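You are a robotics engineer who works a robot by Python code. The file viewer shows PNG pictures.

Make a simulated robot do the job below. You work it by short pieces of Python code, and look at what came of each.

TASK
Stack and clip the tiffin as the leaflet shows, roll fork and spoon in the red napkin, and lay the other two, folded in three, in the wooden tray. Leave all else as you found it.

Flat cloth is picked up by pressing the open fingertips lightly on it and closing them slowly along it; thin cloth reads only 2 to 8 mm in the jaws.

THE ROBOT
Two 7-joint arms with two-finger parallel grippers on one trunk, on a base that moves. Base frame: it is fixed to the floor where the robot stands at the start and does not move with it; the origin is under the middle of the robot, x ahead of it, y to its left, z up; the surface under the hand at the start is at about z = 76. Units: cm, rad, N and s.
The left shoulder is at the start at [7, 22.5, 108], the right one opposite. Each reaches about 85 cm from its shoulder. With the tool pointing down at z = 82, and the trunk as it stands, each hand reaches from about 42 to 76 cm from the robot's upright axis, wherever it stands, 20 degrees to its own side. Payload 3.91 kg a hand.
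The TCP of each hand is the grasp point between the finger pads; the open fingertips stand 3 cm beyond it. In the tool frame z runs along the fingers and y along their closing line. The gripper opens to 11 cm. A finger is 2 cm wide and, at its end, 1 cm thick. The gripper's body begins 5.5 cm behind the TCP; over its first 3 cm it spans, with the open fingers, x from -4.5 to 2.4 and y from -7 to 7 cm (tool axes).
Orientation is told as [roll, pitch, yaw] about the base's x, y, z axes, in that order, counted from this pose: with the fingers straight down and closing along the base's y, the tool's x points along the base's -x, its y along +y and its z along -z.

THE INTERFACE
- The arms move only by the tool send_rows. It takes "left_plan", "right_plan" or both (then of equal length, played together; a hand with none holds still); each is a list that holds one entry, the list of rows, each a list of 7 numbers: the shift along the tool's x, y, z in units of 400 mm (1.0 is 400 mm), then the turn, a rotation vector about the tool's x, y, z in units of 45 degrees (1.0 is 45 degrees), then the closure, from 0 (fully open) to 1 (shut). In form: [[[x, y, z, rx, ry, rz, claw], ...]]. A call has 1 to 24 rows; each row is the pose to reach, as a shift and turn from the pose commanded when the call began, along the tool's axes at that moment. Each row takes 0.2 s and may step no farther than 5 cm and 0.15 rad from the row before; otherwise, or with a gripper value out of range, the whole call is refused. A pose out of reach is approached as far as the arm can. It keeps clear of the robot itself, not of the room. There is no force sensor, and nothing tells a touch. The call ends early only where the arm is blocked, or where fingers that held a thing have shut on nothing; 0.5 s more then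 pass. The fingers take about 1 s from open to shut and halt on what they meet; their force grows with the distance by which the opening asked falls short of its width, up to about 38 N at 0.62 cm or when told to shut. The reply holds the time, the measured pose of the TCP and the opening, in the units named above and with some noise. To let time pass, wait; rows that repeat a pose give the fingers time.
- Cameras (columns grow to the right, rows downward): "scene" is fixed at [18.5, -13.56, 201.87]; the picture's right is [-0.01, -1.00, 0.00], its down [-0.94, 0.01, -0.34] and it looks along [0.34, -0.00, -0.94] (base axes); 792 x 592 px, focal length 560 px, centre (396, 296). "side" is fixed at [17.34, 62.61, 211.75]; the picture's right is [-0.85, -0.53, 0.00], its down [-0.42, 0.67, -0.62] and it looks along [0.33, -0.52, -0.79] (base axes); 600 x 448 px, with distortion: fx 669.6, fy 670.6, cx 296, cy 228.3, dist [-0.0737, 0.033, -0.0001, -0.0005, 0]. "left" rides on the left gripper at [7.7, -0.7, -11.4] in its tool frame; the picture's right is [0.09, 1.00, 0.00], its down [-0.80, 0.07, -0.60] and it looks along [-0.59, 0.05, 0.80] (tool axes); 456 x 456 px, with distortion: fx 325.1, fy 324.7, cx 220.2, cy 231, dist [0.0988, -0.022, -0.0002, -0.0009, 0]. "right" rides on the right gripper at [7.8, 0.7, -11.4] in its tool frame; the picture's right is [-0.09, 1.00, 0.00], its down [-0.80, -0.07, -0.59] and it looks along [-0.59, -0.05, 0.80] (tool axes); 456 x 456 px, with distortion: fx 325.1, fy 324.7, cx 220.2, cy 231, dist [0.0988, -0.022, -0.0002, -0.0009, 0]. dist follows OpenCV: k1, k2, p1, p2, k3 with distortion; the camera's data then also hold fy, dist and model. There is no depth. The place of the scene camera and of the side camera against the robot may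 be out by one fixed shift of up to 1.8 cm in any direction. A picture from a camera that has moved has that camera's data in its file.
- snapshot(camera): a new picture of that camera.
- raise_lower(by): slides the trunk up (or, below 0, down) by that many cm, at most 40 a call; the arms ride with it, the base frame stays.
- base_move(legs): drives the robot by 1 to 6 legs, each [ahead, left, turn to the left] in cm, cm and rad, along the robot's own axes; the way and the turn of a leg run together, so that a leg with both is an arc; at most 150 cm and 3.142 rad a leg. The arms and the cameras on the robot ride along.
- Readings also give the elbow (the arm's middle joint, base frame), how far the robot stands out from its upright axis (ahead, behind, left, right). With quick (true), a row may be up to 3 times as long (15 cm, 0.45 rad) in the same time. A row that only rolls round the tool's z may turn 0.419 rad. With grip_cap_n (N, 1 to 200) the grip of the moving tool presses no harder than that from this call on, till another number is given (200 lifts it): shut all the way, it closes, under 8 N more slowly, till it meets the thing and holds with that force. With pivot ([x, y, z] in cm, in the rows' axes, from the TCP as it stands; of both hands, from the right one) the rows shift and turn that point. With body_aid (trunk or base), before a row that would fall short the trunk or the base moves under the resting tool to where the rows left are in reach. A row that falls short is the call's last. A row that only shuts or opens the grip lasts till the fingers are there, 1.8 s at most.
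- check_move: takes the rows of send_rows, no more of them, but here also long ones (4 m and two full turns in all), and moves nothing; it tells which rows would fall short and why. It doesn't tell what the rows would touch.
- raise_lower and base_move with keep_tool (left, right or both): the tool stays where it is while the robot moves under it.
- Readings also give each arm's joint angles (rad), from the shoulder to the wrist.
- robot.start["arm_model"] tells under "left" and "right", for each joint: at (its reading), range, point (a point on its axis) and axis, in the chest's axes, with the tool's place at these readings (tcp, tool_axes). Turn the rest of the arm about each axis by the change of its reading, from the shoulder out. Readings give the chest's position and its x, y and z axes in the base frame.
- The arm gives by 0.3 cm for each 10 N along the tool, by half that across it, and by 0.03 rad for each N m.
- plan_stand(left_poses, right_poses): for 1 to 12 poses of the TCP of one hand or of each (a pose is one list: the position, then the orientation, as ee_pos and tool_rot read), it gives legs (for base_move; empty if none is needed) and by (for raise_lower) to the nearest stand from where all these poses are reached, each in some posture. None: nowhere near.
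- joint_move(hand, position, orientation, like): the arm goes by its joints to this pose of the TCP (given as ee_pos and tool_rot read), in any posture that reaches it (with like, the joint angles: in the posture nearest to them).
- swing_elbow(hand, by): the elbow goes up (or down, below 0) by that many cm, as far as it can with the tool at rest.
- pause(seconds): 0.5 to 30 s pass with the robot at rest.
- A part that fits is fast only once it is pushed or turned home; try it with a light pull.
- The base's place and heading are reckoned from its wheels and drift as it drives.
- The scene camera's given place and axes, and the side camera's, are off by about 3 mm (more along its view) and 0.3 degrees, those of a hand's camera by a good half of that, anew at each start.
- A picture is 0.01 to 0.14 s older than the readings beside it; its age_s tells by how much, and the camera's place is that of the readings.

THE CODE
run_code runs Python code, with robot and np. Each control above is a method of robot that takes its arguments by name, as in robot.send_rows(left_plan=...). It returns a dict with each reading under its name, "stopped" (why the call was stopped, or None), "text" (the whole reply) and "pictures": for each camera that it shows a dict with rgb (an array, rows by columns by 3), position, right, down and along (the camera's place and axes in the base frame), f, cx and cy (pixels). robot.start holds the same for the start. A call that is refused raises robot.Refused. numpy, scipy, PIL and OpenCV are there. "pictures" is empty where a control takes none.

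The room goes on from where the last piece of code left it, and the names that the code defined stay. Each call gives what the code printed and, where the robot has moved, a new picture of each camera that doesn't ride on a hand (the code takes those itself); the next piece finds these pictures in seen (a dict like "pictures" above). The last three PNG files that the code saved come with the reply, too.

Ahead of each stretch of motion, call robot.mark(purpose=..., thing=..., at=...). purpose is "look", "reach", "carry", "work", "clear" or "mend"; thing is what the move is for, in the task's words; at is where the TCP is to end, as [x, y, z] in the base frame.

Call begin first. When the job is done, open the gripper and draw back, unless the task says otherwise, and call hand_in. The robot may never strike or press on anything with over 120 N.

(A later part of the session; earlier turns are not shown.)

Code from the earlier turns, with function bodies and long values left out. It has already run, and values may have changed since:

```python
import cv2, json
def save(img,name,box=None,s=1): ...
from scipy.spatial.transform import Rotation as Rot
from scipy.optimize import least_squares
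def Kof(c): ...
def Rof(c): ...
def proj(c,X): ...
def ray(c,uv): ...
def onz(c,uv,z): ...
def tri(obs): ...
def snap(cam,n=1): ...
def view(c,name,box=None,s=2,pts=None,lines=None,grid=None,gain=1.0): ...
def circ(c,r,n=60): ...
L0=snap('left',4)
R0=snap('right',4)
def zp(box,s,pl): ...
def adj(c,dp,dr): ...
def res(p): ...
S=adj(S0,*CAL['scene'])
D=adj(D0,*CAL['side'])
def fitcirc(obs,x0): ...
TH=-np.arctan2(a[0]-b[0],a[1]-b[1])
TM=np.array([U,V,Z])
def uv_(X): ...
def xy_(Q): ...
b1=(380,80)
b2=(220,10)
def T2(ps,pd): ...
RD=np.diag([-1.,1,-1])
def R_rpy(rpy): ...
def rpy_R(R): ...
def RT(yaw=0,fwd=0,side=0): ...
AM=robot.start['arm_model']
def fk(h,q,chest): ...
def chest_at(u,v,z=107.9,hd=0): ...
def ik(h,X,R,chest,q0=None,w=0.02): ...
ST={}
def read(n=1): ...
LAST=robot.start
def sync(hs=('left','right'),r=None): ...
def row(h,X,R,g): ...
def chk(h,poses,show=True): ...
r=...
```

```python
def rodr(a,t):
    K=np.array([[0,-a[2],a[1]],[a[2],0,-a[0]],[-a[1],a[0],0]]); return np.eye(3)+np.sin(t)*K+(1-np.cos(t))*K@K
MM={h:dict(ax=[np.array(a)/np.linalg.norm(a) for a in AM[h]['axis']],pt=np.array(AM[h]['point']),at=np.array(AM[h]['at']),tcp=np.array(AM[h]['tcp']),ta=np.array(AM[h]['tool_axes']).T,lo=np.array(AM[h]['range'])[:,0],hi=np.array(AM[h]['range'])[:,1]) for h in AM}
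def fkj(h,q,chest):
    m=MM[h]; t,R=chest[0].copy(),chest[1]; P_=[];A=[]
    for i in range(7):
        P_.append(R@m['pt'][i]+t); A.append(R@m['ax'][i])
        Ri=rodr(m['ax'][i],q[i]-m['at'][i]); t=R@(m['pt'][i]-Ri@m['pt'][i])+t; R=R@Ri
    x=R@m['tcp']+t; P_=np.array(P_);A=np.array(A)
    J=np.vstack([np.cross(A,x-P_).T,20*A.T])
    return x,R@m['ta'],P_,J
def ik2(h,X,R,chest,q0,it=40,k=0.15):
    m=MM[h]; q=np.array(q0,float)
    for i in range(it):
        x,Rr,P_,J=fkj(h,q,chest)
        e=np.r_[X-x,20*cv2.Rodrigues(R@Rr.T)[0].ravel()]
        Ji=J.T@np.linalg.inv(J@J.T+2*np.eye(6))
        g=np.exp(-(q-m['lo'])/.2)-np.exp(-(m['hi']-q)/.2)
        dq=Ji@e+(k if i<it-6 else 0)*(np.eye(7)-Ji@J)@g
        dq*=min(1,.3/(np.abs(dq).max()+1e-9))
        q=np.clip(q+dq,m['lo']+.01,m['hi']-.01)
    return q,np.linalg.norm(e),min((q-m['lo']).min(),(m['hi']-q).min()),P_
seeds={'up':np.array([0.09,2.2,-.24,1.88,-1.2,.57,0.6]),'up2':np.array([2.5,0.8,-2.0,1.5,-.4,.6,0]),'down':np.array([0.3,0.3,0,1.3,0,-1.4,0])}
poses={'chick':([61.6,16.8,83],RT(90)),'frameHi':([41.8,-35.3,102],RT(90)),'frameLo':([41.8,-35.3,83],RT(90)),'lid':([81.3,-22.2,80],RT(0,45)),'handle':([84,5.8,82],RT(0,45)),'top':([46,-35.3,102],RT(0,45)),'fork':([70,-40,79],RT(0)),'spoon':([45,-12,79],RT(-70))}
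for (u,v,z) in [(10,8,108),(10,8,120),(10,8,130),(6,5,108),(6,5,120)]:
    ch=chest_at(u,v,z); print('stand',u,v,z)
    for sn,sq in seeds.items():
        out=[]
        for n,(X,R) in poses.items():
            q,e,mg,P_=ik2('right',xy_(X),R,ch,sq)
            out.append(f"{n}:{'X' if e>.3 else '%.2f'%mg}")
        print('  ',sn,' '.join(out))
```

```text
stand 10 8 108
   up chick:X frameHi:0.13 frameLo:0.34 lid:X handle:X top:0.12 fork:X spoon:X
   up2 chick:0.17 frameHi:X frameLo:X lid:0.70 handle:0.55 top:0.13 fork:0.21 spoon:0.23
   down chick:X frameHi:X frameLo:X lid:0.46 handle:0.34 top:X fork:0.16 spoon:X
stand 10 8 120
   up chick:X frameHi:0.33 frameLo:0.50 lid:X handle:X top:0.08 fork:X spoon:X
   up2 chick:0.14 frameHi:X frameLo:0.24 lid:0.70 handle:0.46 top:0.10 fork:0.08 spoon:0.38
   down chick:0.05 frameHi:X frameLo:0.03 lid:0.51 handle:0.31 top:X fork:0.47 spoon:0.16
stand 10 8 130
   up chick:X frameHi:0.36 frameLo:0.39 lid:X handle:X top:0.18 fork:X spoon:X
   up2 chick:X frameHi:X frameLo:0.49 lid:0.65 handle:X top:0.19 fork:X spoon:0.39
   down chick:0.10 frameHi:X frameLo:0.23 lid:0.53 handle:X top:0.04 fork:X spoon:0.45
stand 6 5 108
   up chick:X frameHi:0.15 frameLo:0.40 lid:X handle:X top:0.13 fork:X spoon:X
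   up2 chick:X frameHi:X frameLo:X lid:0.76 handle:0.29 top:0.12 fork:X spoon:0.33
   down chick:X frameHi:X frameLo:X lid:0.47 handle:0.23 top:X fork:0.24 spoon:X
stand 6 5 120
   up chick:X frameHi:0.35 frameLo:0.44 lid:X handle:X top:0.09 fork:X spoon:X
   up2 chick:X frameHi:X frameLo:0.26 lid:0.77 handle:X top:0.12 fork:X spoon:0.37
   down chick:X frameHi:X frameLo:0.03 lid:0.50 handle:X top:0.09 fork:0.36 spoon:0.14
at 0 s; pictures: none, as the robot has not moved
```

```python
import time
t0=time.time()
sB=[np.array([2.3,0.6,-2.0,1.5,-.6,.6,0]),np.array([1.5,0.9,-1.6,1.3,-1.1,.3,0]),np.array([0.3,0.3,0,1.3,0,-1.4,0]),np.array([0.5,0.8,-.6,1.3,-.8,-1.2,0])]
poses={'chick':([61.6,16.8,83],RT(90)),'peas':([61.1,-8,83],RT(90)),'rice':([57,-26.9,83],RT(90)),'frameHi':([41.8,-35.3,101],RT(90)),'frameLo':([41.8,-35.3,83],RT(90)),'lid':([81.3,-22.2,80],RT(0,45)),'handle':([84,5.8,82],RT(0,45)),'top':([46,-35.3,101],RT(0,45))}
for (u,v,z,hd) in [(10,14,116,0),(10,14,124,0),(10,20,120,-10),(8,18,120,-20),(12,14,130,0),(14,14,136,0),(14,20,128,-15)]:
    ch=chest_at(u,v,z,hd); print('stand',u,v,z,hd)
    for sq in sB:
        out=[]
        for n,(X,R) in poses.items():
            q,e,mg,P_=ik2('right',xy_(X),R,ch,sq)
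            out.append(f"{n}:{'X' if e>.3 else '%.2f%s%s'%(mg,'U' if q[5]>0 else 'D','A' if q[1]>1.57 else 'B')}")
        print('  ',' '.join(out))
print(time.time()-t0)
```

```text
stand 10 14 116 0
   chick:0.36UB peas:0.34UB rice:0.25UB frameHi:X frameLo:0.10DA lid:0.75DB handle:0.68DB top:0.27UA
   chick:0.29UB peas:0.28UB rice:0.20UB frameHi:X frameLo:0.16DA lid:0.96DB handle:0.68DB top:0.25UA
   chick:0.08DB peas:X rice:X frameHi:X frameLo:X lid:0.52DB handle:0.40DB top:X
   chick:0.07DB peas:X rice:0.03DB frameHi:X frameLo:X lid:0.79DB handle:0.52DB top:0.14DB
stand 10 14 124 0
   chick:0.33UB peas:0.42UB rice:0.41UB frameHi:X frameLo:0.39DA lid:0.76DB handle:0.57DB top:0.27DA
   chick:0.28UB peas:0.32DB rice:0.33DB frameHi:0.11UA frameLo:0.41DA lid:0.83DB handle:0.57DB top:0.28UA
   chick:0.15DB peas:0.18DB rice:0.16DB frameHi:X frameLo:0.12DB lid:0.56DB handle:0.36DB top:0.05DB
   chick:0.12DB peas:0.16DB rice:0.11DB frameHi:X frameLo:0.26DB lid:0.77DB handle:0.45DB top:0.27DB
stand 10 20 120 -10
   chick:0.25UB peas:0.39UB rice:0.35UB frameHi:X frameLo:0.28UB lid:0.53UB handle:0.43DB top:0.53UA
   chick:0.27UB peas:0.31UB rice:0.29UB frameHi:X frameLo:0.24DB lid:0.48DB handle:0.44DB top:0.50UA
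   chick:0.09DB peas:0.12DB rice:0.13DB frameHi:X frameLo:0.05DB lid:0.52DB handle:0.28DB top:0.04DB
   chick:0.05DB peas:0.10DB rice:0.02DB frameHi:X frameLo:0.09DB lid:0.50DB handle:0.35DB top:0.29DB
stand 8 18 120 -20
   chick:X peas:0.37UB rice:0.36UB frameHi:0.09UB frameLo:0.34UB lid:X handle:X top:0.58DB
   chick:X peas:0.28UB rice:0.29UB frameHi:0.09UB frameLo:0.28UB lid:X handle:X top:0.58DB
   chick:X peas:0.20DB rice:0.23DB frameHi:X frameLo:0.08DB lid:X handle:X top:0.05DB
   chick:X peas:0.18DB rice:0.08DB frameHi:X frameLo:0.10DB lid:X handle:X top:0.38DB
stand 12 14 130 0
   chick:0.32UB peas:0.48DB rice:0.50UB frameHi:0.05UA frameLo:0.48DB lid:0.71DB handle:0.51DB top:0.26DA
   chick:0.30DB peas:0.38DB rice:0.45DB frameHi:0.13UA frameLo:0.62DB lid:0.70DB handle:0.51DB top:0.32DA
   chick:0.21DB peas:0.34DB rice:0.33DB frameHi:X frameLo:0.29DB lid:0.58DB handle:0.33DB top:0.11DB
   chick:0.23DB peas:0.33DB rice:0.15DB frameHi:X frameLo:0.45DB lid:0.69DB handle:0.41DB top:0.34DB
stand 14 14 136 0
   chick:0.29DB peas:0.50DB rice:0.51UB frameHi:0.19DA frameLo:0.49DB lid:0.44UB handle:0.25DB top:0.33DA
   chick:0.33DB peas:0.47DB rice:0.58DB frameHi:0.28DA frameLo:0.71DB lid:0.43DB handle:0.26DB top:0.41DA
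   chick:0.27DB peas:0.48DB rice:0.51DB frameHi:X frameLo:0.41DB lid:0.40DB handle:0.23DB top:0.18DB
   chick:0.31DB peas:0.16DB rice:0.25DB frameHi:X frameLo:0.57DB lid:0.40DB handle:0.25DB top:0.40DB
stand 14 20 128 -15
   chick:0.17UB peas:0.46UB rice:0.47UB frameHi:0.02UB frameLo:0.50UB lid:0.09UB handle:0.24DB top:0.52UA
   chick:0.20DB peas:0.36DB rice:0.39UB frameHi:X frameLo:0.44DB lid:0.09UB handle:0.25DB top:0.52UA
   chick:0.12DB peas:0.32DB rice:0.35DB frameHi:X frameLo:0.25DB lid:0.09DB handle:0.18DB top:0.06DB
   chick:0.12DB peas:0.31DB rice:0.06DB frameHi:X frameLo:0.19DB lid:0.09DB handle:0.21DB top:0.38DB
1.4396171569824219
at 0 s; pictures: none, as the robot has not moved
```

```python
ch=(np.array([0,0,0.]),np.eye(3))
for dz in (-15,-25,-35,-45,-55):
    print('dz',dz,' cols y=+20..-70')
    for x in (65,58,50,42,35,28,20):
        out=[]
        for y in (20,10,0,-10,-20,-30,-40,-50,-60,-70):
            best=None
            for sq in sB[:1]+sB[3:]+[np.array([-.3,0.9,0,1.8,-.8,-1.0,0])]:
                q,e,mg,P_=ik2('right',np.array([x,y,dz]),R_rpy([0,0,.8]),ch,sq,it=30,k=.3)
                if e<.3 and q[1]<1.45 and (best is None or mg>best[0]): best=(mg,q)
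            out.append('  --  ' if best is None else '%.2f%s '%(best[0],'U' if best[1][5]>0 else 'D'))
        print(x,' '.join(out))
```

```text
dz -15  cols y=+20..-70
65   --     --   0.01D    --   0.06U    --   0.08D  0.18D    --     --  
58   --     --   0.26U  0.27U  0.22U  0.15U  0.07U    --   0.16D    --  
50   --   0.15U  0.36U  0.33U  0.24U  0.13U  0.03U    --     --   0.19D 
42   --   0.28U  0.39U  0.34U  0.22U  0.06U    --     --     --     --  
35   --   0.34U  0.39U  0.27U  0.18U    --     --     --     --     --  
28 0.02U  0.16U  0.19U  0.04U    --     --     --     --     --     --  
20   --     --     --     --     --     --     --     --     --     --  
dz -25  cols y=+20..-70
65   --     --   0.10D  0.17U  0.23U  0.20U  0.20D  0.34D    --     --  
58   --     --   0.31U  0.32U  0.28U  0.24U  0.19U  0.14U  0.32D    --  
50   --   0.17U  0.37U  0.35U  0.29U  0.22U  0.15U  0.11U  0.09U  0.35D 
42   --   0.26U  0.39U  0.36U  0.27U  0.15U  0.04U    --     --   0.06U 
35   --   0.29U  0.40U  0.28U  0.20U  0.05U    --     --     --     --  
28   --   0.17U  0.19U  0.05U    --     --     --     --     --     --  
20   --     --     --     --     --     --     --     --     --     --  
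dz -35  cols y=+20..-70
65   --     --   0.14D  0.30D  0.33D  0.37D  0.46D    --     --     --  
58   --     --   0.29U  0.35U  0.34U  0.33U  0.31U  0.33D  0.30D    --  
50   --   0.15U  0.37U  0.38U  0.36U  0.32U  0.29U  0.28U  0.28U  0.09D 
42   --   0.24U  0.39U  0.38U  0.34D  0.29D  0.24D  0.23U  0.24U  0.29D 
35   --   0.26U  0.39U  0.38D  0.32D  0.24D    --     --     --   0.24U 
28 0.06D  0.23U  0.30D  0.20D  0.11D  0.05D  0.01D    --   0.01D    --  
20 0.04D  0.06D  0.04D  0.01D    --     --     --     --     --     --  
dz -45  cols y=+20..-70
65   --     --     --   0.29D  0.45D  0.42D  0.09D    --     --     --  
58   --     --   0.22D  0.39U  0.44D  0.47D  0.45U  0.41D    --     --  
50   --   0.09D  0.38U  0.43U  0.45D  0.46U  0.47U  0.48U  0.39D    --  
42   --   0.22D  0.40D  0.44D  0.45D  0.46D  0.48D  0.49U  0.51U  0.37D 
35 0.02D  0.25D  0.40D  0.43D  0.45D  0.47D  0.50D  0.52D  0.54U  0.48U 
28 0.09D  0.26D  0.37D  0.41D  0.36D  0.38D  0.43D  0.30D  0.33D  0.51U 
20 0.16D  0.25D  0.29D  0.29D  0.19D  0.23D  0.18D  0.16D  0.18D  0.29D 
dz -55  cols y=+20..-70
65   --     --     --     --     --     --     --     --     --     --  
58   --     --     --   0.36D  0.53D  0.51D  0.36D    --     --     --  
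50   --   0.04D  0.32D  0.52D  0.57D  0.57U  0.56U  0.48U    --     --  
42   --   0.21D  0.47D  0.54D  0.56D  0.57D  0.58D  0.57U  0.49U    --  
35   --   0.30D  0.48D  0.56D  0.55D  0.57D  0.58D  0.57U  0.55U  0.10D 
28 0.10D  0.38D  0.59D  0.64D  0.54D  0.57D  0.57D  0.55D  0.52U  0.44U 
20 0.17D  0.47D  0.63D  0.60D  0.52D  0.53D  0.38D  0.40D  0.45D  0.51U
at 0 s; pictures: none, as the robot has not moved
```

```python
sD=np.array([0.5,0.5,-.4,1.3,-.6,-1.2,0])
def mirror(q): return q*np.array([1,1,1,1,1,1,-1])
for (u,v,z) in [(12,12,138),(12,12,142),(11,12,140)]:
    ch=chest_at(u,v,z); print('stand',u,v,z); q=sD
    for n,X,R in [('pre',[56,5,98],RT(70)),('chick',[61.6,16.8,83],RT(90)),('mid',[55,-5,98],RT(90)),('frameHi',[41.8,-35.3,101],RT(90)),('frameLo',[41.8,-35.3,83],RT(90)),('frameHi',[41.8,-35.3,101],RT(90)),('rice',[57,-26.9,83],RT(90)),('peas',[61.1,-8,83],RT(90)),('lid',[81.3,-22.2,80],RT(0,45)),('top',[46,-35.3,101],RT(0,45)),('handle',[84,5.8,82],RT(0,45))]:
        q,e,mg,P_=ik2('right',xy_(X),R,ch,q)
        print('  ',n,'%.2f %.2f'%(e,mg),q,'elbow',uv_(P_[3]),'j5',uv_(P_[4]))
ch=chest_at(12,12,139)
qR0=np.array(LAST['right_joint angles']); qL0=np.array(LAST['left_joint angles'])
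qR,e,mg,_=ik2('right',xy_([54,0,100]),RT(70),ch,sD); print(qR,e,mg)
for s in np.linspace(0,1,8):
    x,R,P_,_=fkj('right',qR0+(qR-qR0)*s,ch); print(uv_(x),uv_(R[:,2]),uv_(P_[5]))
for sq in (sD,sD*np.array([1,1,-1,1,-1,1,1]),sD*np.array([1,1,1,1,-1,-1,1])):
  qL,e,mg,P_=ik2('left',xy_([45,42,98]),RT(0),ch,sq); print(qL,e,mg,uv_(P_[3]))
```

```text
stand 12 12 138
   pre 0.00 0.13 [ 0.08 -0.15 -0.23  1.74 -0.42 -1.88 -0.58] elbow [ 23.04  -5.44 108.74] j5 [ 50.3    0.69 114.73]
   chick 0.00 0.20 [ 0.53 -0.2  -0.57  0.75 -0.46 -1.27 -0.54] elbow [ 34.88  -3.29 113.74] j5 [ 57.93  10.65 104.23]
   mid 0.00 0.12 [-0.01 -0.11 -0.01  1.87 -0.36 -1.89 -1.22] elbow [ 20.47  -6.99 108.26] j5 [ 48.31  -7.44 114.67]
   frameHi 0.00 0.04 [-0.01 -0.08  0.87  2.03 -0.12 -1.97 -2.34] elbow [ 19.76  -9.45 108.06] j5 [ 36.82 -30.5  117.11]
   frameLo 0.00 0.33 [-0.09 -0.07  0.84  1.57 -0.22 -1.46 -2.2 ] elbow [ 17.28  -9.78 108.06] j5 [ 35.78 -30.92 102.87]
   frameHi 0.00 0.04 [-0.02 -0.07  0.86  2.03 -0.08 -1.97 -2.36] elbow [ 19.45  -9.7  108.04] j5 [ 36.9  -30.41 117.12]
   rice 0.00 0.47 [ 0.13  0.07  0.41  1.29 -0.07 -1.44 -1.91] elbow [ 24.4  -13.09 108.71] j5 [ 50.   -24.43 102.99]
   peas 0.00 0.38 [ 0.17 -0.02 -0.05  1.26  0.07 -1.43 -1.58] elbow [ 25.76  -9.58 108.88] j5 [ 53.68  -7.93 103.02]
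   lid 1.76 0.01 [ 0.82  0.15  1.24  0.04 -0.01 -0.2  -1.23] elbow [ 40.   -12.13 116.97] j5 [ 60.92 -19.44  98.93]
   top 38.92 0.01 [ 1.27  1.78 -2.44  0.97  1.46  0.72 -2.98] elbow [ 12.34 -39.61 136.47] j5 [ 18.97 -61.3  119.09]
   handle 13.87 0.01 [ 0.95 -0.29 -2.56  0.07 -0.26  0.05 -2.99] elbow [ 43.85  -3.76 122.99] j5 [ 63.66   5.73 104.72]
stand 12 12 142
   pre 0.00 0.23 [ 0.08 -0.14 -0.18  1.63 -0.65 -1.78 -0.39] elbow [ 23.11  -5.64 112.72] j5 [ 51.07  -0.43 115.45]
   chick 0.00 0.15 [ 0.62 -0.26 -0.62  0.47 -0.39 -1.08 -0.58] elbow [ 36.77  -1.61 119.69] j5 [ 57.99  11.26 105.52]
   mid 0.00 0.22 [-0.01 -0.13  0.06  1.77 -0.62 -1.79 -1.03] elbow [ 20.42  -6.6  112.3 ] j5 [ 48.74  -8.79 115.38]
   frameHi 0.00 0.14 [ 0.04 -0.15  0.99  1.94 -0.41 -1.86 -2.17] elbow [ 20.99  -7.53 112.24] j5 [ 35.86 -31.27 117.85]
   frameLo 0.00 0.43 [-0.12  0.03  0.8   1.4  -0.45 -1.32 -1.93] elbow [ 16.5  -12.64 112.2 ] j5 [ 35.   -32.76 103.87]
   frameHi 0.00 0.15 [ 0.03 -0.15  0.98  1.94 -0.4  -1.86 -2.17] elbow [ 20.92  -7.56 112.23] j5 [ 35.88 -31.25 117.85]
   rice 0.00 0.54 [ 0.15  0.14  0.37  1.12 -0.3  -1.3  -1.67] elbow [ 25.03 -15.32 113.14] j5 [ 49.81 -26.22 103.99]
   peas 0.00 0.42 [ 0.21  0.02 -0.07  1.1  -0.14 -1.31 -1.37] elbow [ 27.01 -10.78 113.21] j5 [ 54.01  -9.43 103.95]
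   lid 4.13 0.31 [ 0.72 -0.01  1.28  0.34 -0.04 -0.3  -1.25] elbow [ 39.69 -16.56 121.52] j5 [ 59.38 -20.07 101.12]
   top 0.00 0.18 [ 1.02 -0.22  2.24  1.93 -0.9  -1.64 -1.32] elbow [ 43.33  -5.37 125.58] j5 [ 31.62 -28.06 112.76]
   handle 5.62 0.04 [ 0.71 -0.36  0.8   0.34  0.17 -0.04 -0.83] elbow [ 41.49  -4.38 123.4 ] j5 [ 61.62   3.01 104.52]
stand 11 12 140
   pre 0.00 0.18 [ 0.11 -0.16 -0.19  1.65 -0.55 -1.83 -0.48] elbow [ 22.9   -5.2  110.92] j5 [ 50.67   0.08 115.11]
   chick 0.00 0.16 [ 0.62 -0.24 -0.6   0.54 -0.43 -1.15 -0.56] elbow [ 35.88  -2.08 117.6 ] j5 [ 57.99  11.01 105.09]
   mid 0.00 0.17 [ 0.02 -0.13  0.04  1.79 -0.51 -1.84 -1.11] elbow [ 20.39  -6.47 110.39] j5 [ 48.53  -8.21 115.02]
   frameHi 0.00 0.09 [ 0.03 -0.11  0.92  1.96 -0.27 -1.91 -2.23] elbow [ 19.94  -8.68 110.15] j5 [ 36.21 -31.   117.48]
   frameLo 0.00 0.39 [-0.09 -0.01  0.81  1.47 -0.35 -1.39 -2.04] elbow [ 16.41 -11.54 110.08] j5 [ 35.23 -31.96 103.34]
   frameHi 0.00 0.10 [ 0.02 -0.1   0.9   1.97 -0.23 -1.91 -2.25] elbow [ 19.55  -8.93 110.12] j5 [ 36.31 -30.86 117.5 ]
   rice 0.00 0.51 [ 0.17  0.11  0.39  1.17 -0.19 -1.37 -1.79] elbow [ 24.57 -14.35 111.11] j5 [ 49.83 -25.33 103.51]
   peas 0.00 0.40 [ 0.22 -0.01 -0.05  1.14 -0.04 -1.37 -1.48] elbow [ 26.34 -10.06 111.3 ] j5 [ 53.8   -8.7  103.53]
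   lid 3.47 0.31 [ 0.75 -0.01  1.24  0.34 -0.02 -0.32 -1.22] elbow [ 39.39 -16.58 120.27] j5 [ 59.71 -20.15 100.5 ]
   top 0.00 0.16 [ 1.04 -0.25  2.19  1.97 -0.9  -1.66 -1.27] elbow [ 42.53  -4.59 124.14] j5 [ 31.45 -28.17 112.41]
   handle 5.43 0.01 [ 0.86 -0.25  0.68  0.04  0.21  0.05 -0.65] elbow [ 37.96  -1.16 119.85] j5 [ 60.86   3.79 103.5 ]
[-0.02 -0.11 -0.15  1.89 -0.33 -1.91 -0.75] 3.4809342861069267e-14 0.09278190319252366
[ 48.03 -36.94 124.78] [ 0. -0. -1.] [ 47.93 -36.91 143.78]
[ 53.98 -34.98 116.55] [ 0.23  0.03 -0.97] [ 49.71 -35.63 135.05]
[ 59.49 -30.79 110.4 ] [ 0.44  0.06 -0.9 ] [ 51.11 -31.85 127.42]
[ 63.42 -25.91 106.26] [ 0.59  0.02 -0.8 ] [ 52.15 -26.21 121.56]
[ 64.97 -21.01 103.24] [ 0.64 -0.08 -0.77] [ 52.88 -19.5  117.83]
[ 63.72 -15.59 100.67] [ 0.54 -0.16 -0.82] [ 53.38 -12.47 116.3 ]
[59.82 -8.67 99.04] [ 0.32 -0.15 -0.93] [ 53.73  -5.8  116.81]
[ 54.   0. 100.] [ 0. -0. -1.] [ 54.01  -0.01 119.  ]
[-0.3  -0.17  0.34  2.16 -0.21 -1.82 -0.16] 5.236849396137665e-13 0.18221456129698188 [ 11.75  30.38 110.05]
[-0.35  0.07  0.11  2.15  0.39 -1.83 -0.46] 8.81760346231236e-14 0.17372120341530595 [ 10.45  36.93 110.15]
[-0.3  -0.17  0.35  2.16 -0.24 -1.83 -0.15] 5.577194728286487e-13 0.18134525617025443 [ 11.87  30.14 110.06]
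at 0 s; pictures: none, as the robot has not moved
```

```python
def done(r,quiet=False):
    global LAST
    LAST=r
    if r.get('stopped'): print('STOPPED:',r['stopped'])
    if not quiet: stat()
    return r
def stat():
    r=LAST
    for h in('left','right'):
        R=R_rpy(r[h+'_tool_rot'])
        print(h,'uv',uv_(r[h+'_ee_pos']),'z',uv_(R[:,2]),'x',uv_(R[:,0]),'open',r[h+'_opening'],'q',np.array(r[h+'_joint angles']),'elb',uv_(r[h+'_elbow']))
    b=r['robot x, y, heading']; print('base',uv_([b[0],b[1],0])[:2],'hd %.1f'%np.degrees(b[2]-TH),'chest z',r['chest position'][2],'t',r['time_s'])
def chest(): return (np.array(LAST['chest position']),np.array(LAST['chest axes']).T)
def fl(x): return [float(a) for a in x]
def mark(p,thing,q): robot.mark(purpose=p,thing=thing,at=fl(xy_(q)))
def goto_base(u,v,hd=0,**kw):
    b=LAST['robot x, y, heading']; d=xy_([u,v,0])[:2]-np.array(b[:2]); c,s=np.cos(b[2]),np.sin(b[2])
    d=np.array([c*d[0]+s*d[1],-s*d[0]+c*d[1]]); t=TH+np.radians(hd)-b[2]
    if abs(t)>1e-3: d=np.linalg.solve(np.array([[np.sin(t),np.cos(t)-1],[1-np.cos(t),np.sin(t)]])/t,d)
    r=done(robot.base_move(legs=[fl([d[0],d[1],t])],**kw)); sync(); return r
mark('reach','tiffin bowl with chickpeas',[61.6,16.8,83])
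done(robot.raise_lower(by=34.0)); 
R1=snap('right',4); L1=snap('left',4)
goto_base(12,13)
R2=snap('right',4); L2=snap('left',4)
save(np.vstack([np.hstack([L1['rgb'][:280],R1['rgb'][:280]]),np.hstack([L2['rgb'][:280],R2['rgb'][:280]])]),'a.png',None,2)
```

```text
left uv [ 35.8   11.4  128.42] z [-0. -0. -1.] x [-0.93 -0.36  0.  ] open 11.0 q [ 2.71  0.01 -2.26  1.99 -0.5   0.81 -2.68] elb [ 11.76  27.35 168.6 ]
right uv [ 51.84 -33.   127.16] z [-0.  0. -1.] x [-0.93 -0.36  0.  ] open 11.0 q [ 0.09  2.22 -0.24  1.88 -1.23  0.57  1.87] elb [ 23.62 -41.06 159.7 ]
base [0.06 0.1 ] hd 21.1 chest z 141.9 t 4.7
left uv [ 49.95  11.58 128.41] z [-0. -0. -1.] x [-1.   -0.01  0.  ] open 11.0 q [ 2.71  0.01 -2.26  1.99 -0.5   0.81 -2.68] elb [ 32.94  34.96 168.6 ]
right uv [ 49.29 -35.6  127.21] z [-0.  0. -1.] x [-1. -0.  0.] open 11.0 q [ 0.09  2.22 -0.24  1.88 -1.23  0.57  1.87] elb [ 19.84 -33.19 159.7 ]
base [12.35 13.45] hd 0.6 chest z 141.9 t 6.9
at 7 s; pictures: scene, side, a.png
```

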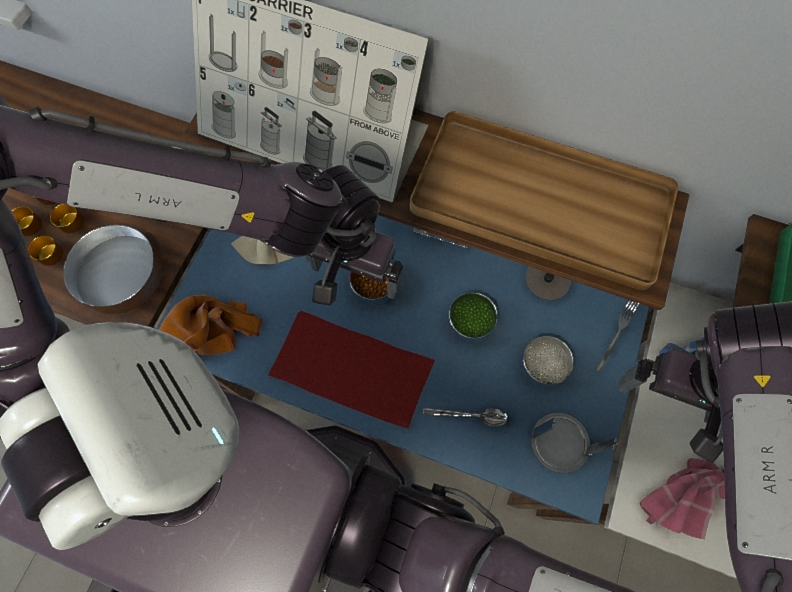

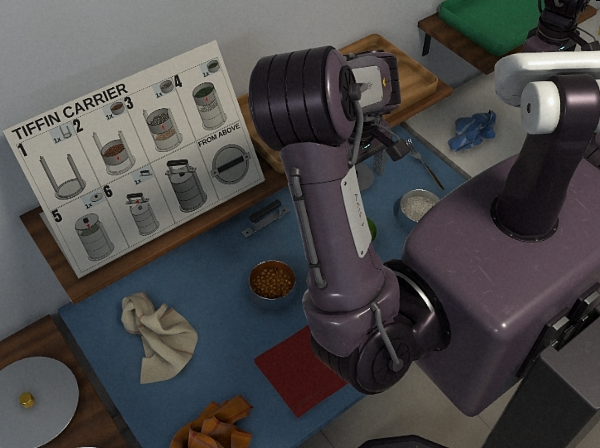

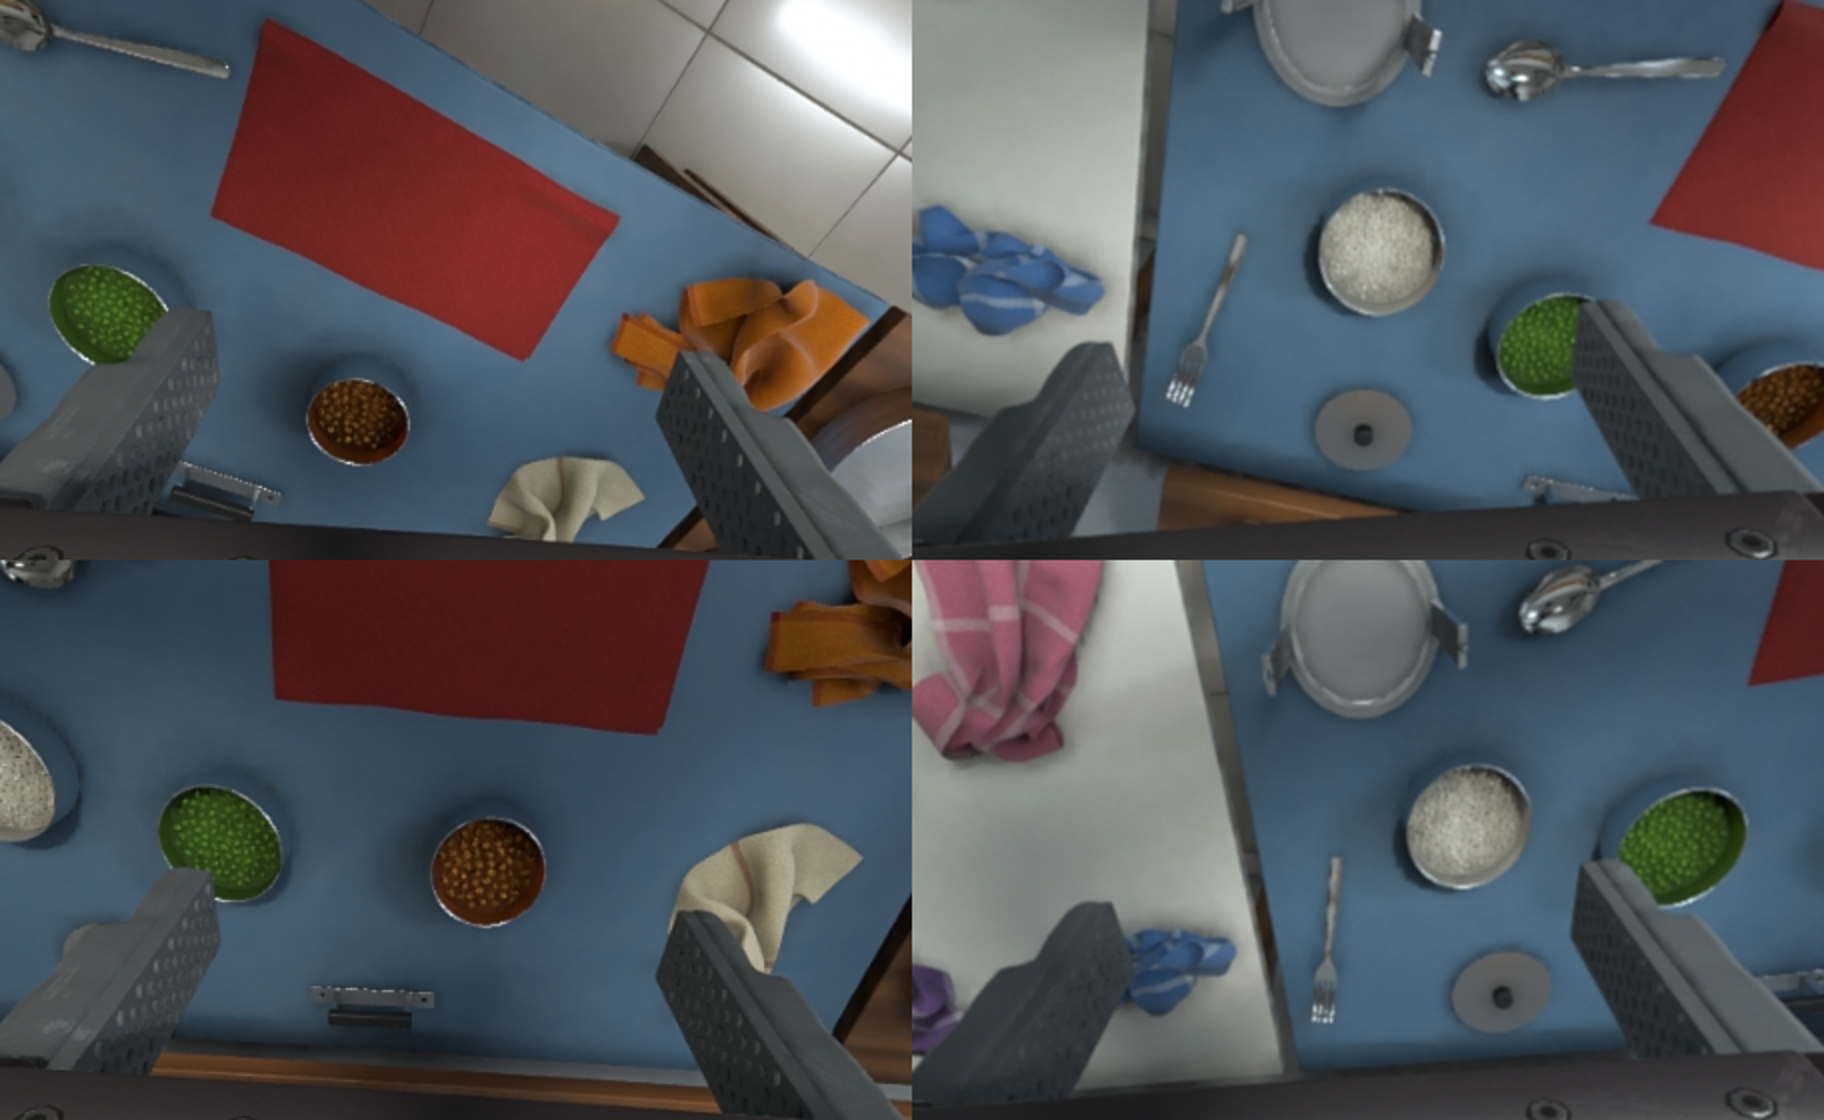

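```python
view(L1,'a.png',(0,0,456,280),3.6,grid=20,gain=1.2)
view(L2,'b.png',(0,0,456,280),3.6,grid=20,gain=1.4)
view(R2,'c.png',(140,0,456,260),5,grid=20,gain=1.2)
```

```text
at 7 s; pictures: a.png, b.png, c.png
```

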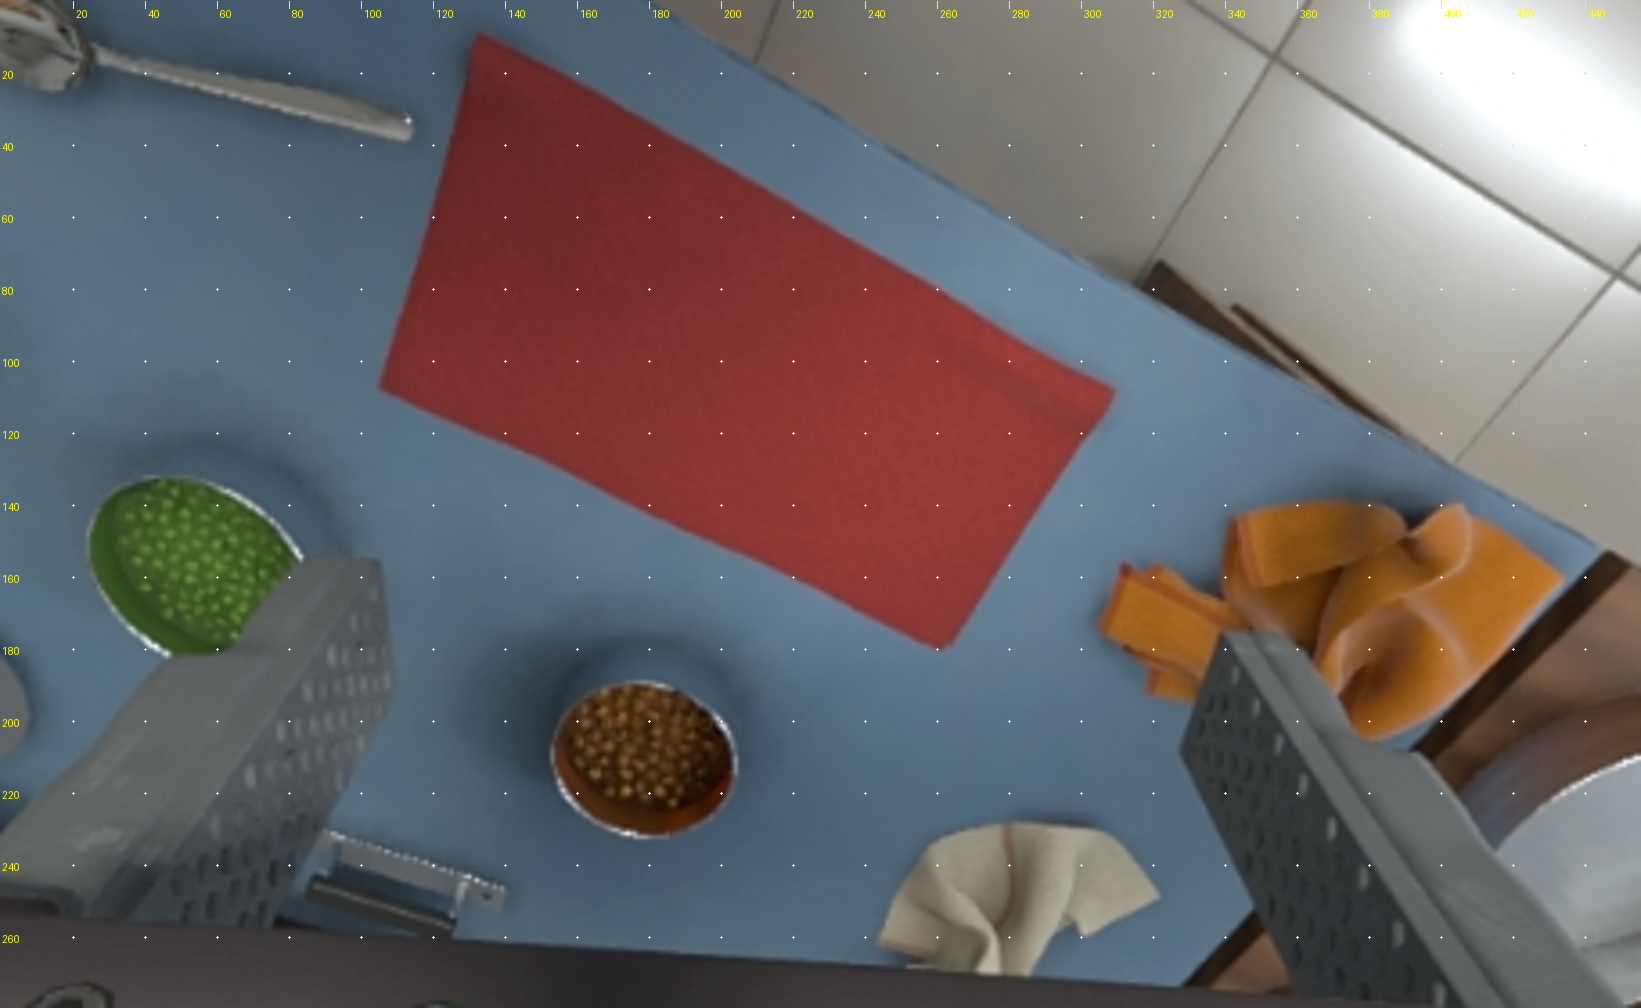

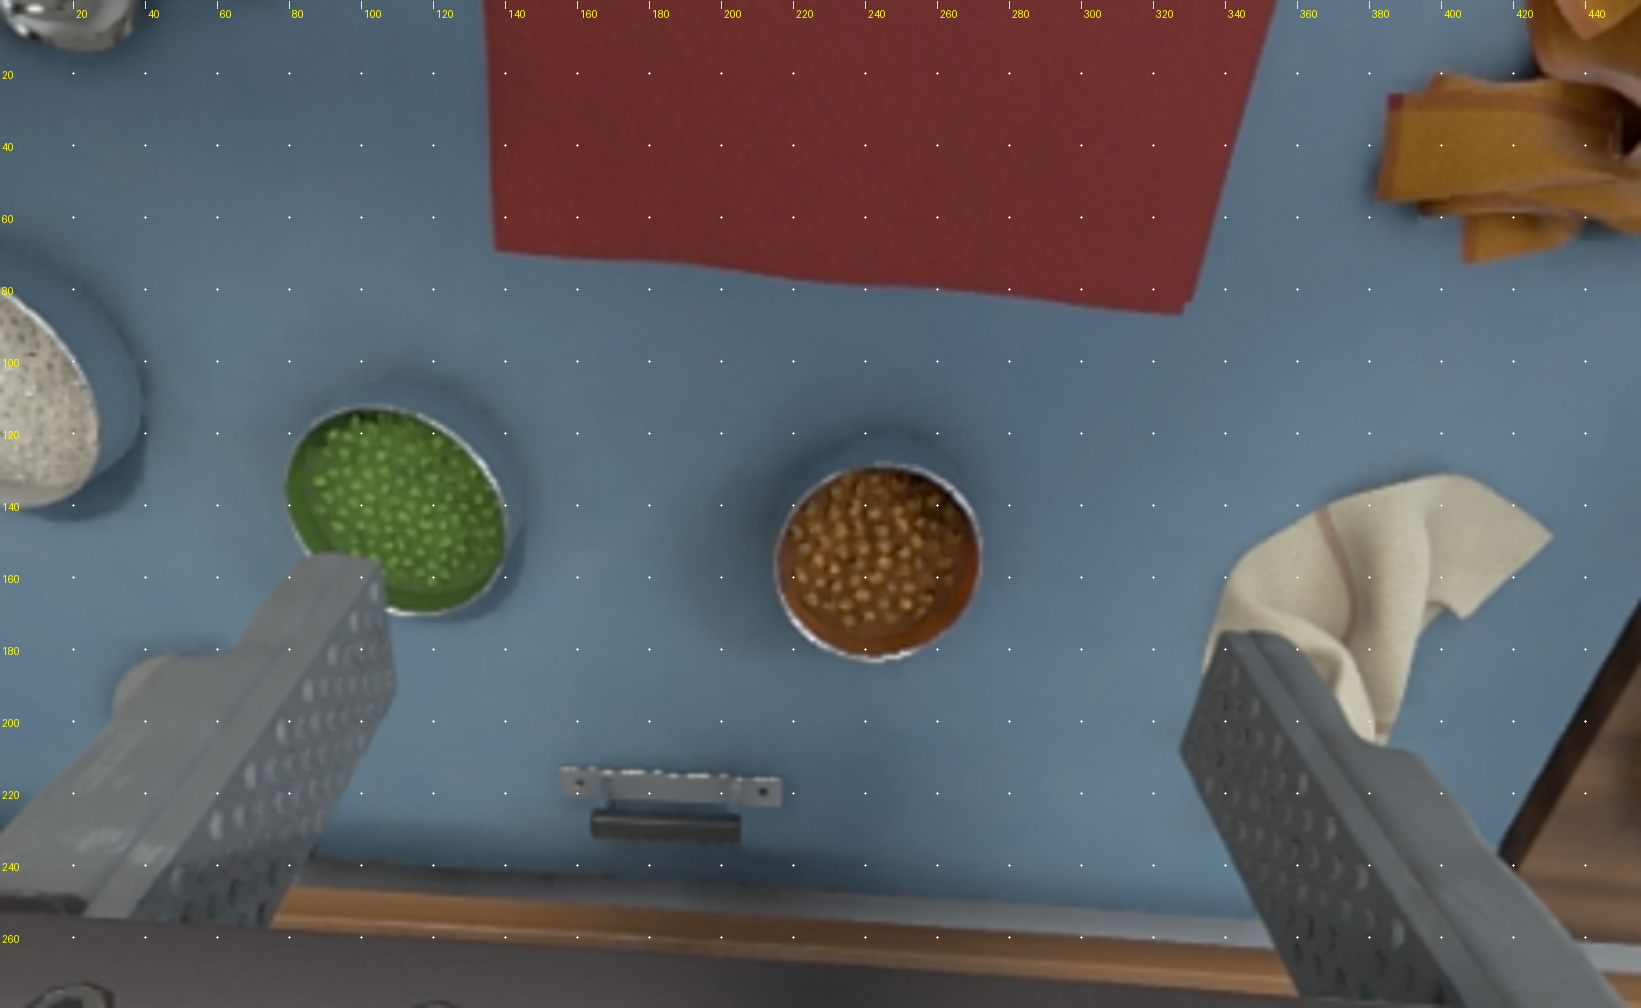

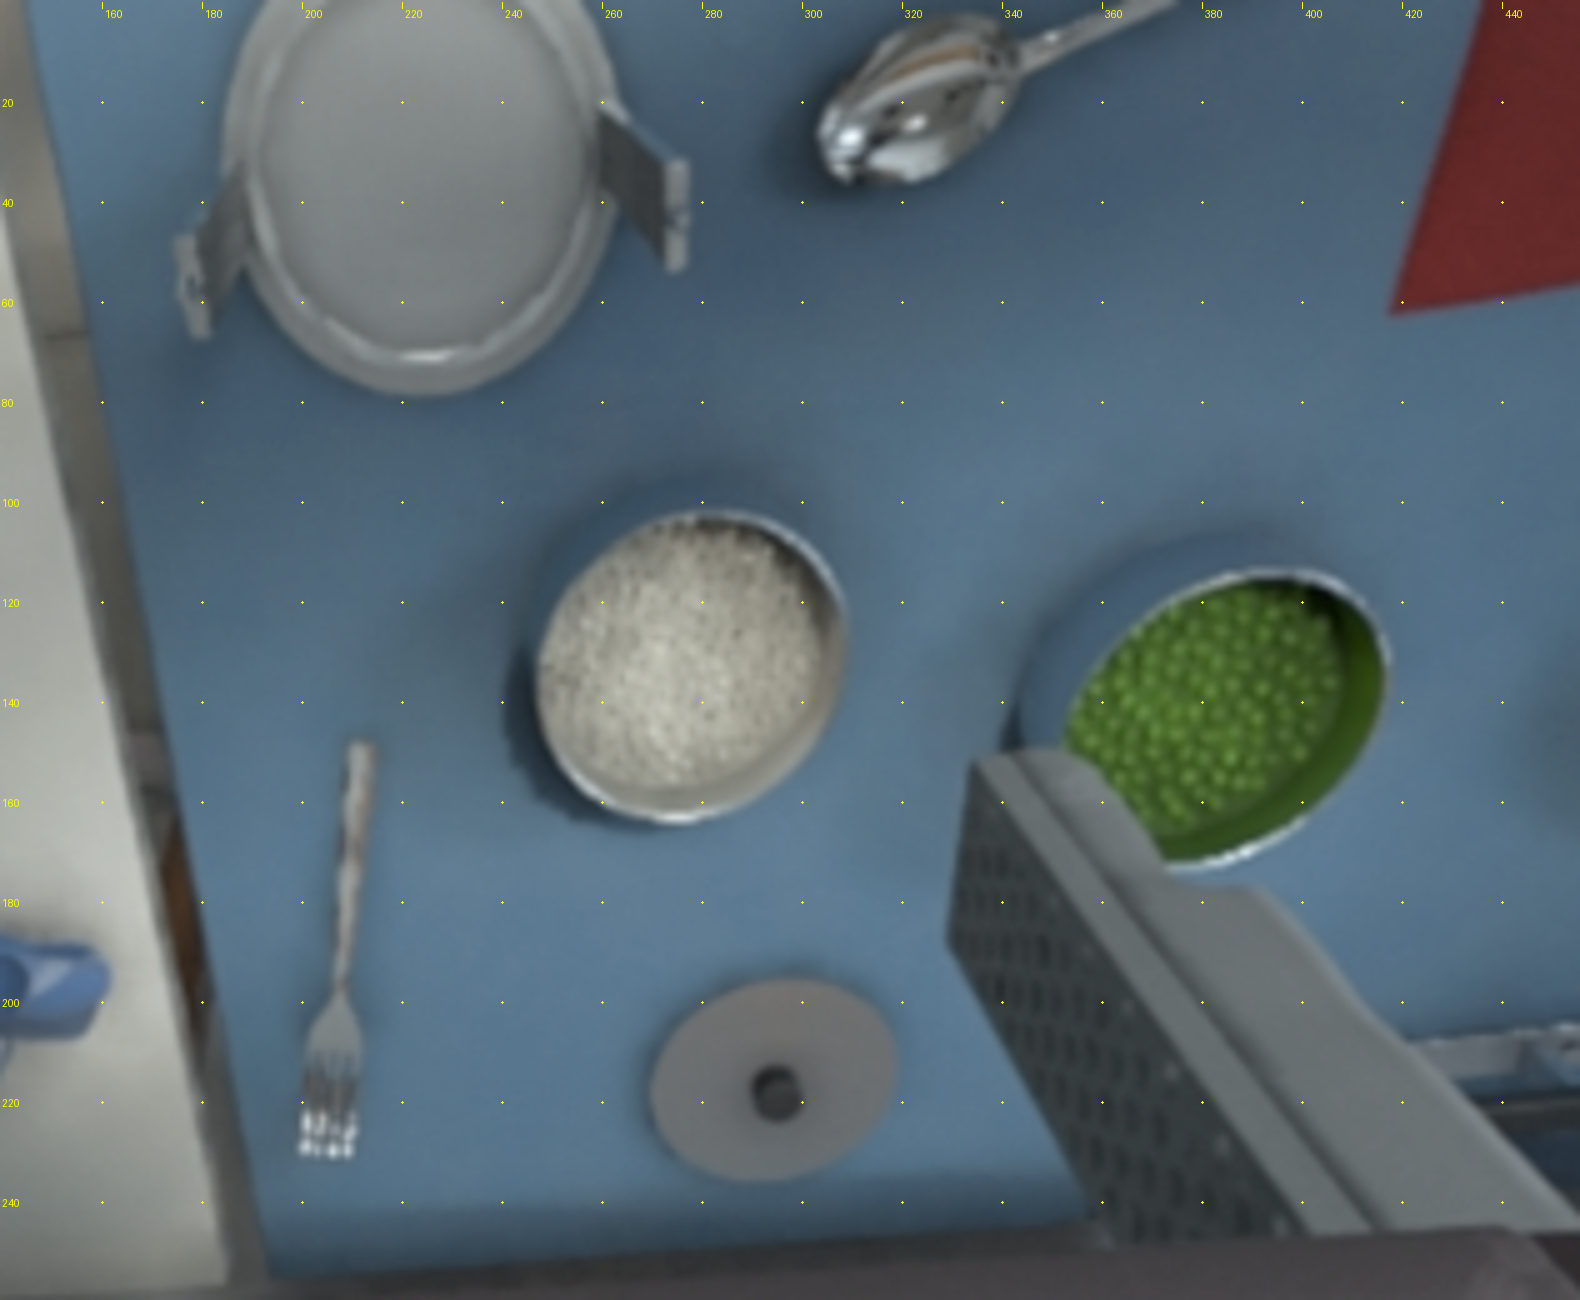

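```python
z0=lambda s,pl,b=(0,0): zp(b,s,pl)
def show(n,obs):
    X,e=tri(obs); print(n,uv_(X),e); return X
show('redFR',[(L0,(13.1,202.5)),(L1,z0(3.6,[(378,389)])[0])])
show('redFR2',[(L2,z0(3.6,[(495,250)])[0]),(R2,z0(5,[(1388,317)],(140,0))[0])])
show('redNR',[(L0,(38.7,35.3)),(L1,z0(3.6,[(477,31)])[0])])
show('redNL',[(L0,(380.5,202.5)),(L1,z0(3.6,[(1117,391)])[0])])
show('creamA',[(L2,z0(3.6,[(1554,537)])[0]),(L1,z0(3.6,[(1161,897)])[0])])
for n,c,pl in [('L1',L1,[(378,389),(945,650),(1161,897),(486,896)]),('L2',L2,[(495,250),(1183,315),(1554,537),(763,791),(580,782)])]:
    print(n,uv_(onz(c,z0(3.6,pl),76.2))[:,:2].tolist())
print('R2',uv_(onz(R2,z0(5,[(1388,317),(362,742),(328,1157)],(140,0)),76.2)))
def cf(n,obs,x0):
    x,e=fitcirc(obs,list(xy_(x0[:3]))+[x0[3]]); print(n,uv_(x[:3]),'r %.2f'%x[3],'err %.2f'%e); return x
def cfz(n,c,uv,z):
    Q=uv_(onz(c,uv,z))[:,:2]; o=least_squares(lambda q:np.linalg.norm(Q-q[:2],axis=1)-q[2],[*Q.mean(0),5]); print(n,o.x,np.abs(o.fun).max().round(2)); return o.x
chL1=z0(3.6,[(551,755),(738,762),(642,680),(647,839),(580,703),(712,815)]); chL2=z0(3.6,[(775,565),(983,558),(882,462),(876,662),(805,492),(952,632)])
peL2=z0(3.6,[(286,485),(511,540),(375,403),(425,617),(465,440)]); peR2=z0(5,[(1391,665),(1275,567),(1190,873),(1310,815),(1140,620)],(140,0))
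riR2=z0(5,[(535,680),(850,635),(715,509),(675,826),(590,560),(795,770)],(140,0))
cfz('chL1',L1,chL1,81.1);cfz('chL2',L2,chL2,81.1);cfz('peL2',L2,peL2,81.1);cfz('peR2',R2,peR2,81.1);cfz('riR2',R2,riR2,81.1)
cf('peas',[(L2,peL2),(R2,peR2)],[66.6,-8,81,5.5])
cfz('lid',R2,z0(5,[(650,1095),(900,1062),(795,977),(760,1183)],(140,0)),76.7)
cfz('base',R2,z0(5,[(425,396),(222,150),(618,100),(270,310),(560,325),(255,0)],(140,0)),76.3)
for z in (92,92.5,93): print(z,uv_(onz(R2,z0(5,[(186,237),(199,338),(677,160),(677,270)],(140,0)),z)).tolist())
for z in (92,92.5,93): print(z,uv_(onz(R0,z0(3.5,[(1257,319),(1294,329),(1157,520),(1195,532),(20,220)]),z)).round(2).tolist())
```

```text
redFR [55.03 -3.29 75.91] [array([-0.5, -0.3]), array([0.2, 0.2])]
redFR2 [55.48 -2.59 75.6 ] [array([0., 0.]), array([ 0., -0.])]
redNR [38.16 -2.91 75.93] [array([-0.1, -0.1]), array([0. , 0.1])]
redNL [37.97 31.24 76.07] [array([-0.4,  0.2]), array([ 0.2, -0.2])]
creamA [64.55 54.13 76.84] [array([-2.4, -0.3]), array([1.5, 0.9])]
L1 [[54.89307496691272, -3.284943859788215], [54.75020800404685, 30.798884287607713], [64.83279217685713, 54.099662450945246], [85.51634933582174, 11.72627441805087]]
L2 [[55.35370989377248, -2.4610874432044034], [55.091767066355125, 31.578635317496076], [64.79881558481799, 55.05048526524219], [85.69272120755767, 12.86962237798939], [86.12149749882789, 0.9417796613073587]]
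R2 [[ 55.36  -2.89  76.2 ]
 [ 66.67 -38.58  76.2 ]
 [ 87.03 -42.23  76.2 ]]
chL1 [67.15 16.82  5.51] 0.16
chL2 [67.46 17.73  5.58] 0.08
peL2 [67.18 -7.05  5.55] 0.03
peR2 [67.17 -7.48  5.6 ] 0.11
riR2 [ 63.34 -26.33   5.61] 0.1
peas [67.4  -7.21 80.58] r 5.63 err 0.12
lid [ 84.32 -21.41   5.62] 0.02
base [ 47.89 -34.77   6.48] 0.1
92 [[47.237256045829575, -40.707899769019335, 92.0], [49.41671080935992, -40.754750075881475, 92.0], [46.68506228742755, -28.678764764680558, 92.0], [48.95111950683743, -28.612738855411767, 92.0]]
92.5 [[47.17669179211388, -40.6465760776819, 92.5], [49.33284186398971, -40.69292541890179, 92.5], [46.63040258630384, -28.74606741000199, 92.5], [48.872229082666145, -28.68074750917278, 92.5]]
93 [[47.11612753839818, -40.58525238634445, 93.0], [49.248972918619494, -40.63110076192211, 93.0], [46.57574288518012, -28.813370055323436, 93.0], [48.79333865849484, -28.74875616293379, 93.0]]
92 [[45.97, -29.39, 92.0], [45.96, -28.97, 92.0], [48.18, -29.34, 92.0], [48.2, -28.85, 92.0], [48.58, -41.47, 92.0]]
92.5 [[45.91, -29.61, 92.5], [45.9, -29.21, 92.5], [48.03, -29.56, 92.5], [48.05, -29.09, 92.5], [48.41, -41.22, 92.5]]
93 [[45.84, -29.84, 93.0], [45.83, -29.45, 93.0], [47.88, -29.79, 93.0], [47.9, -29.34, 93.0], [48.25, -40.97, 93.0]]
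at 7 s; pictures: none, as the robot has not moved
```

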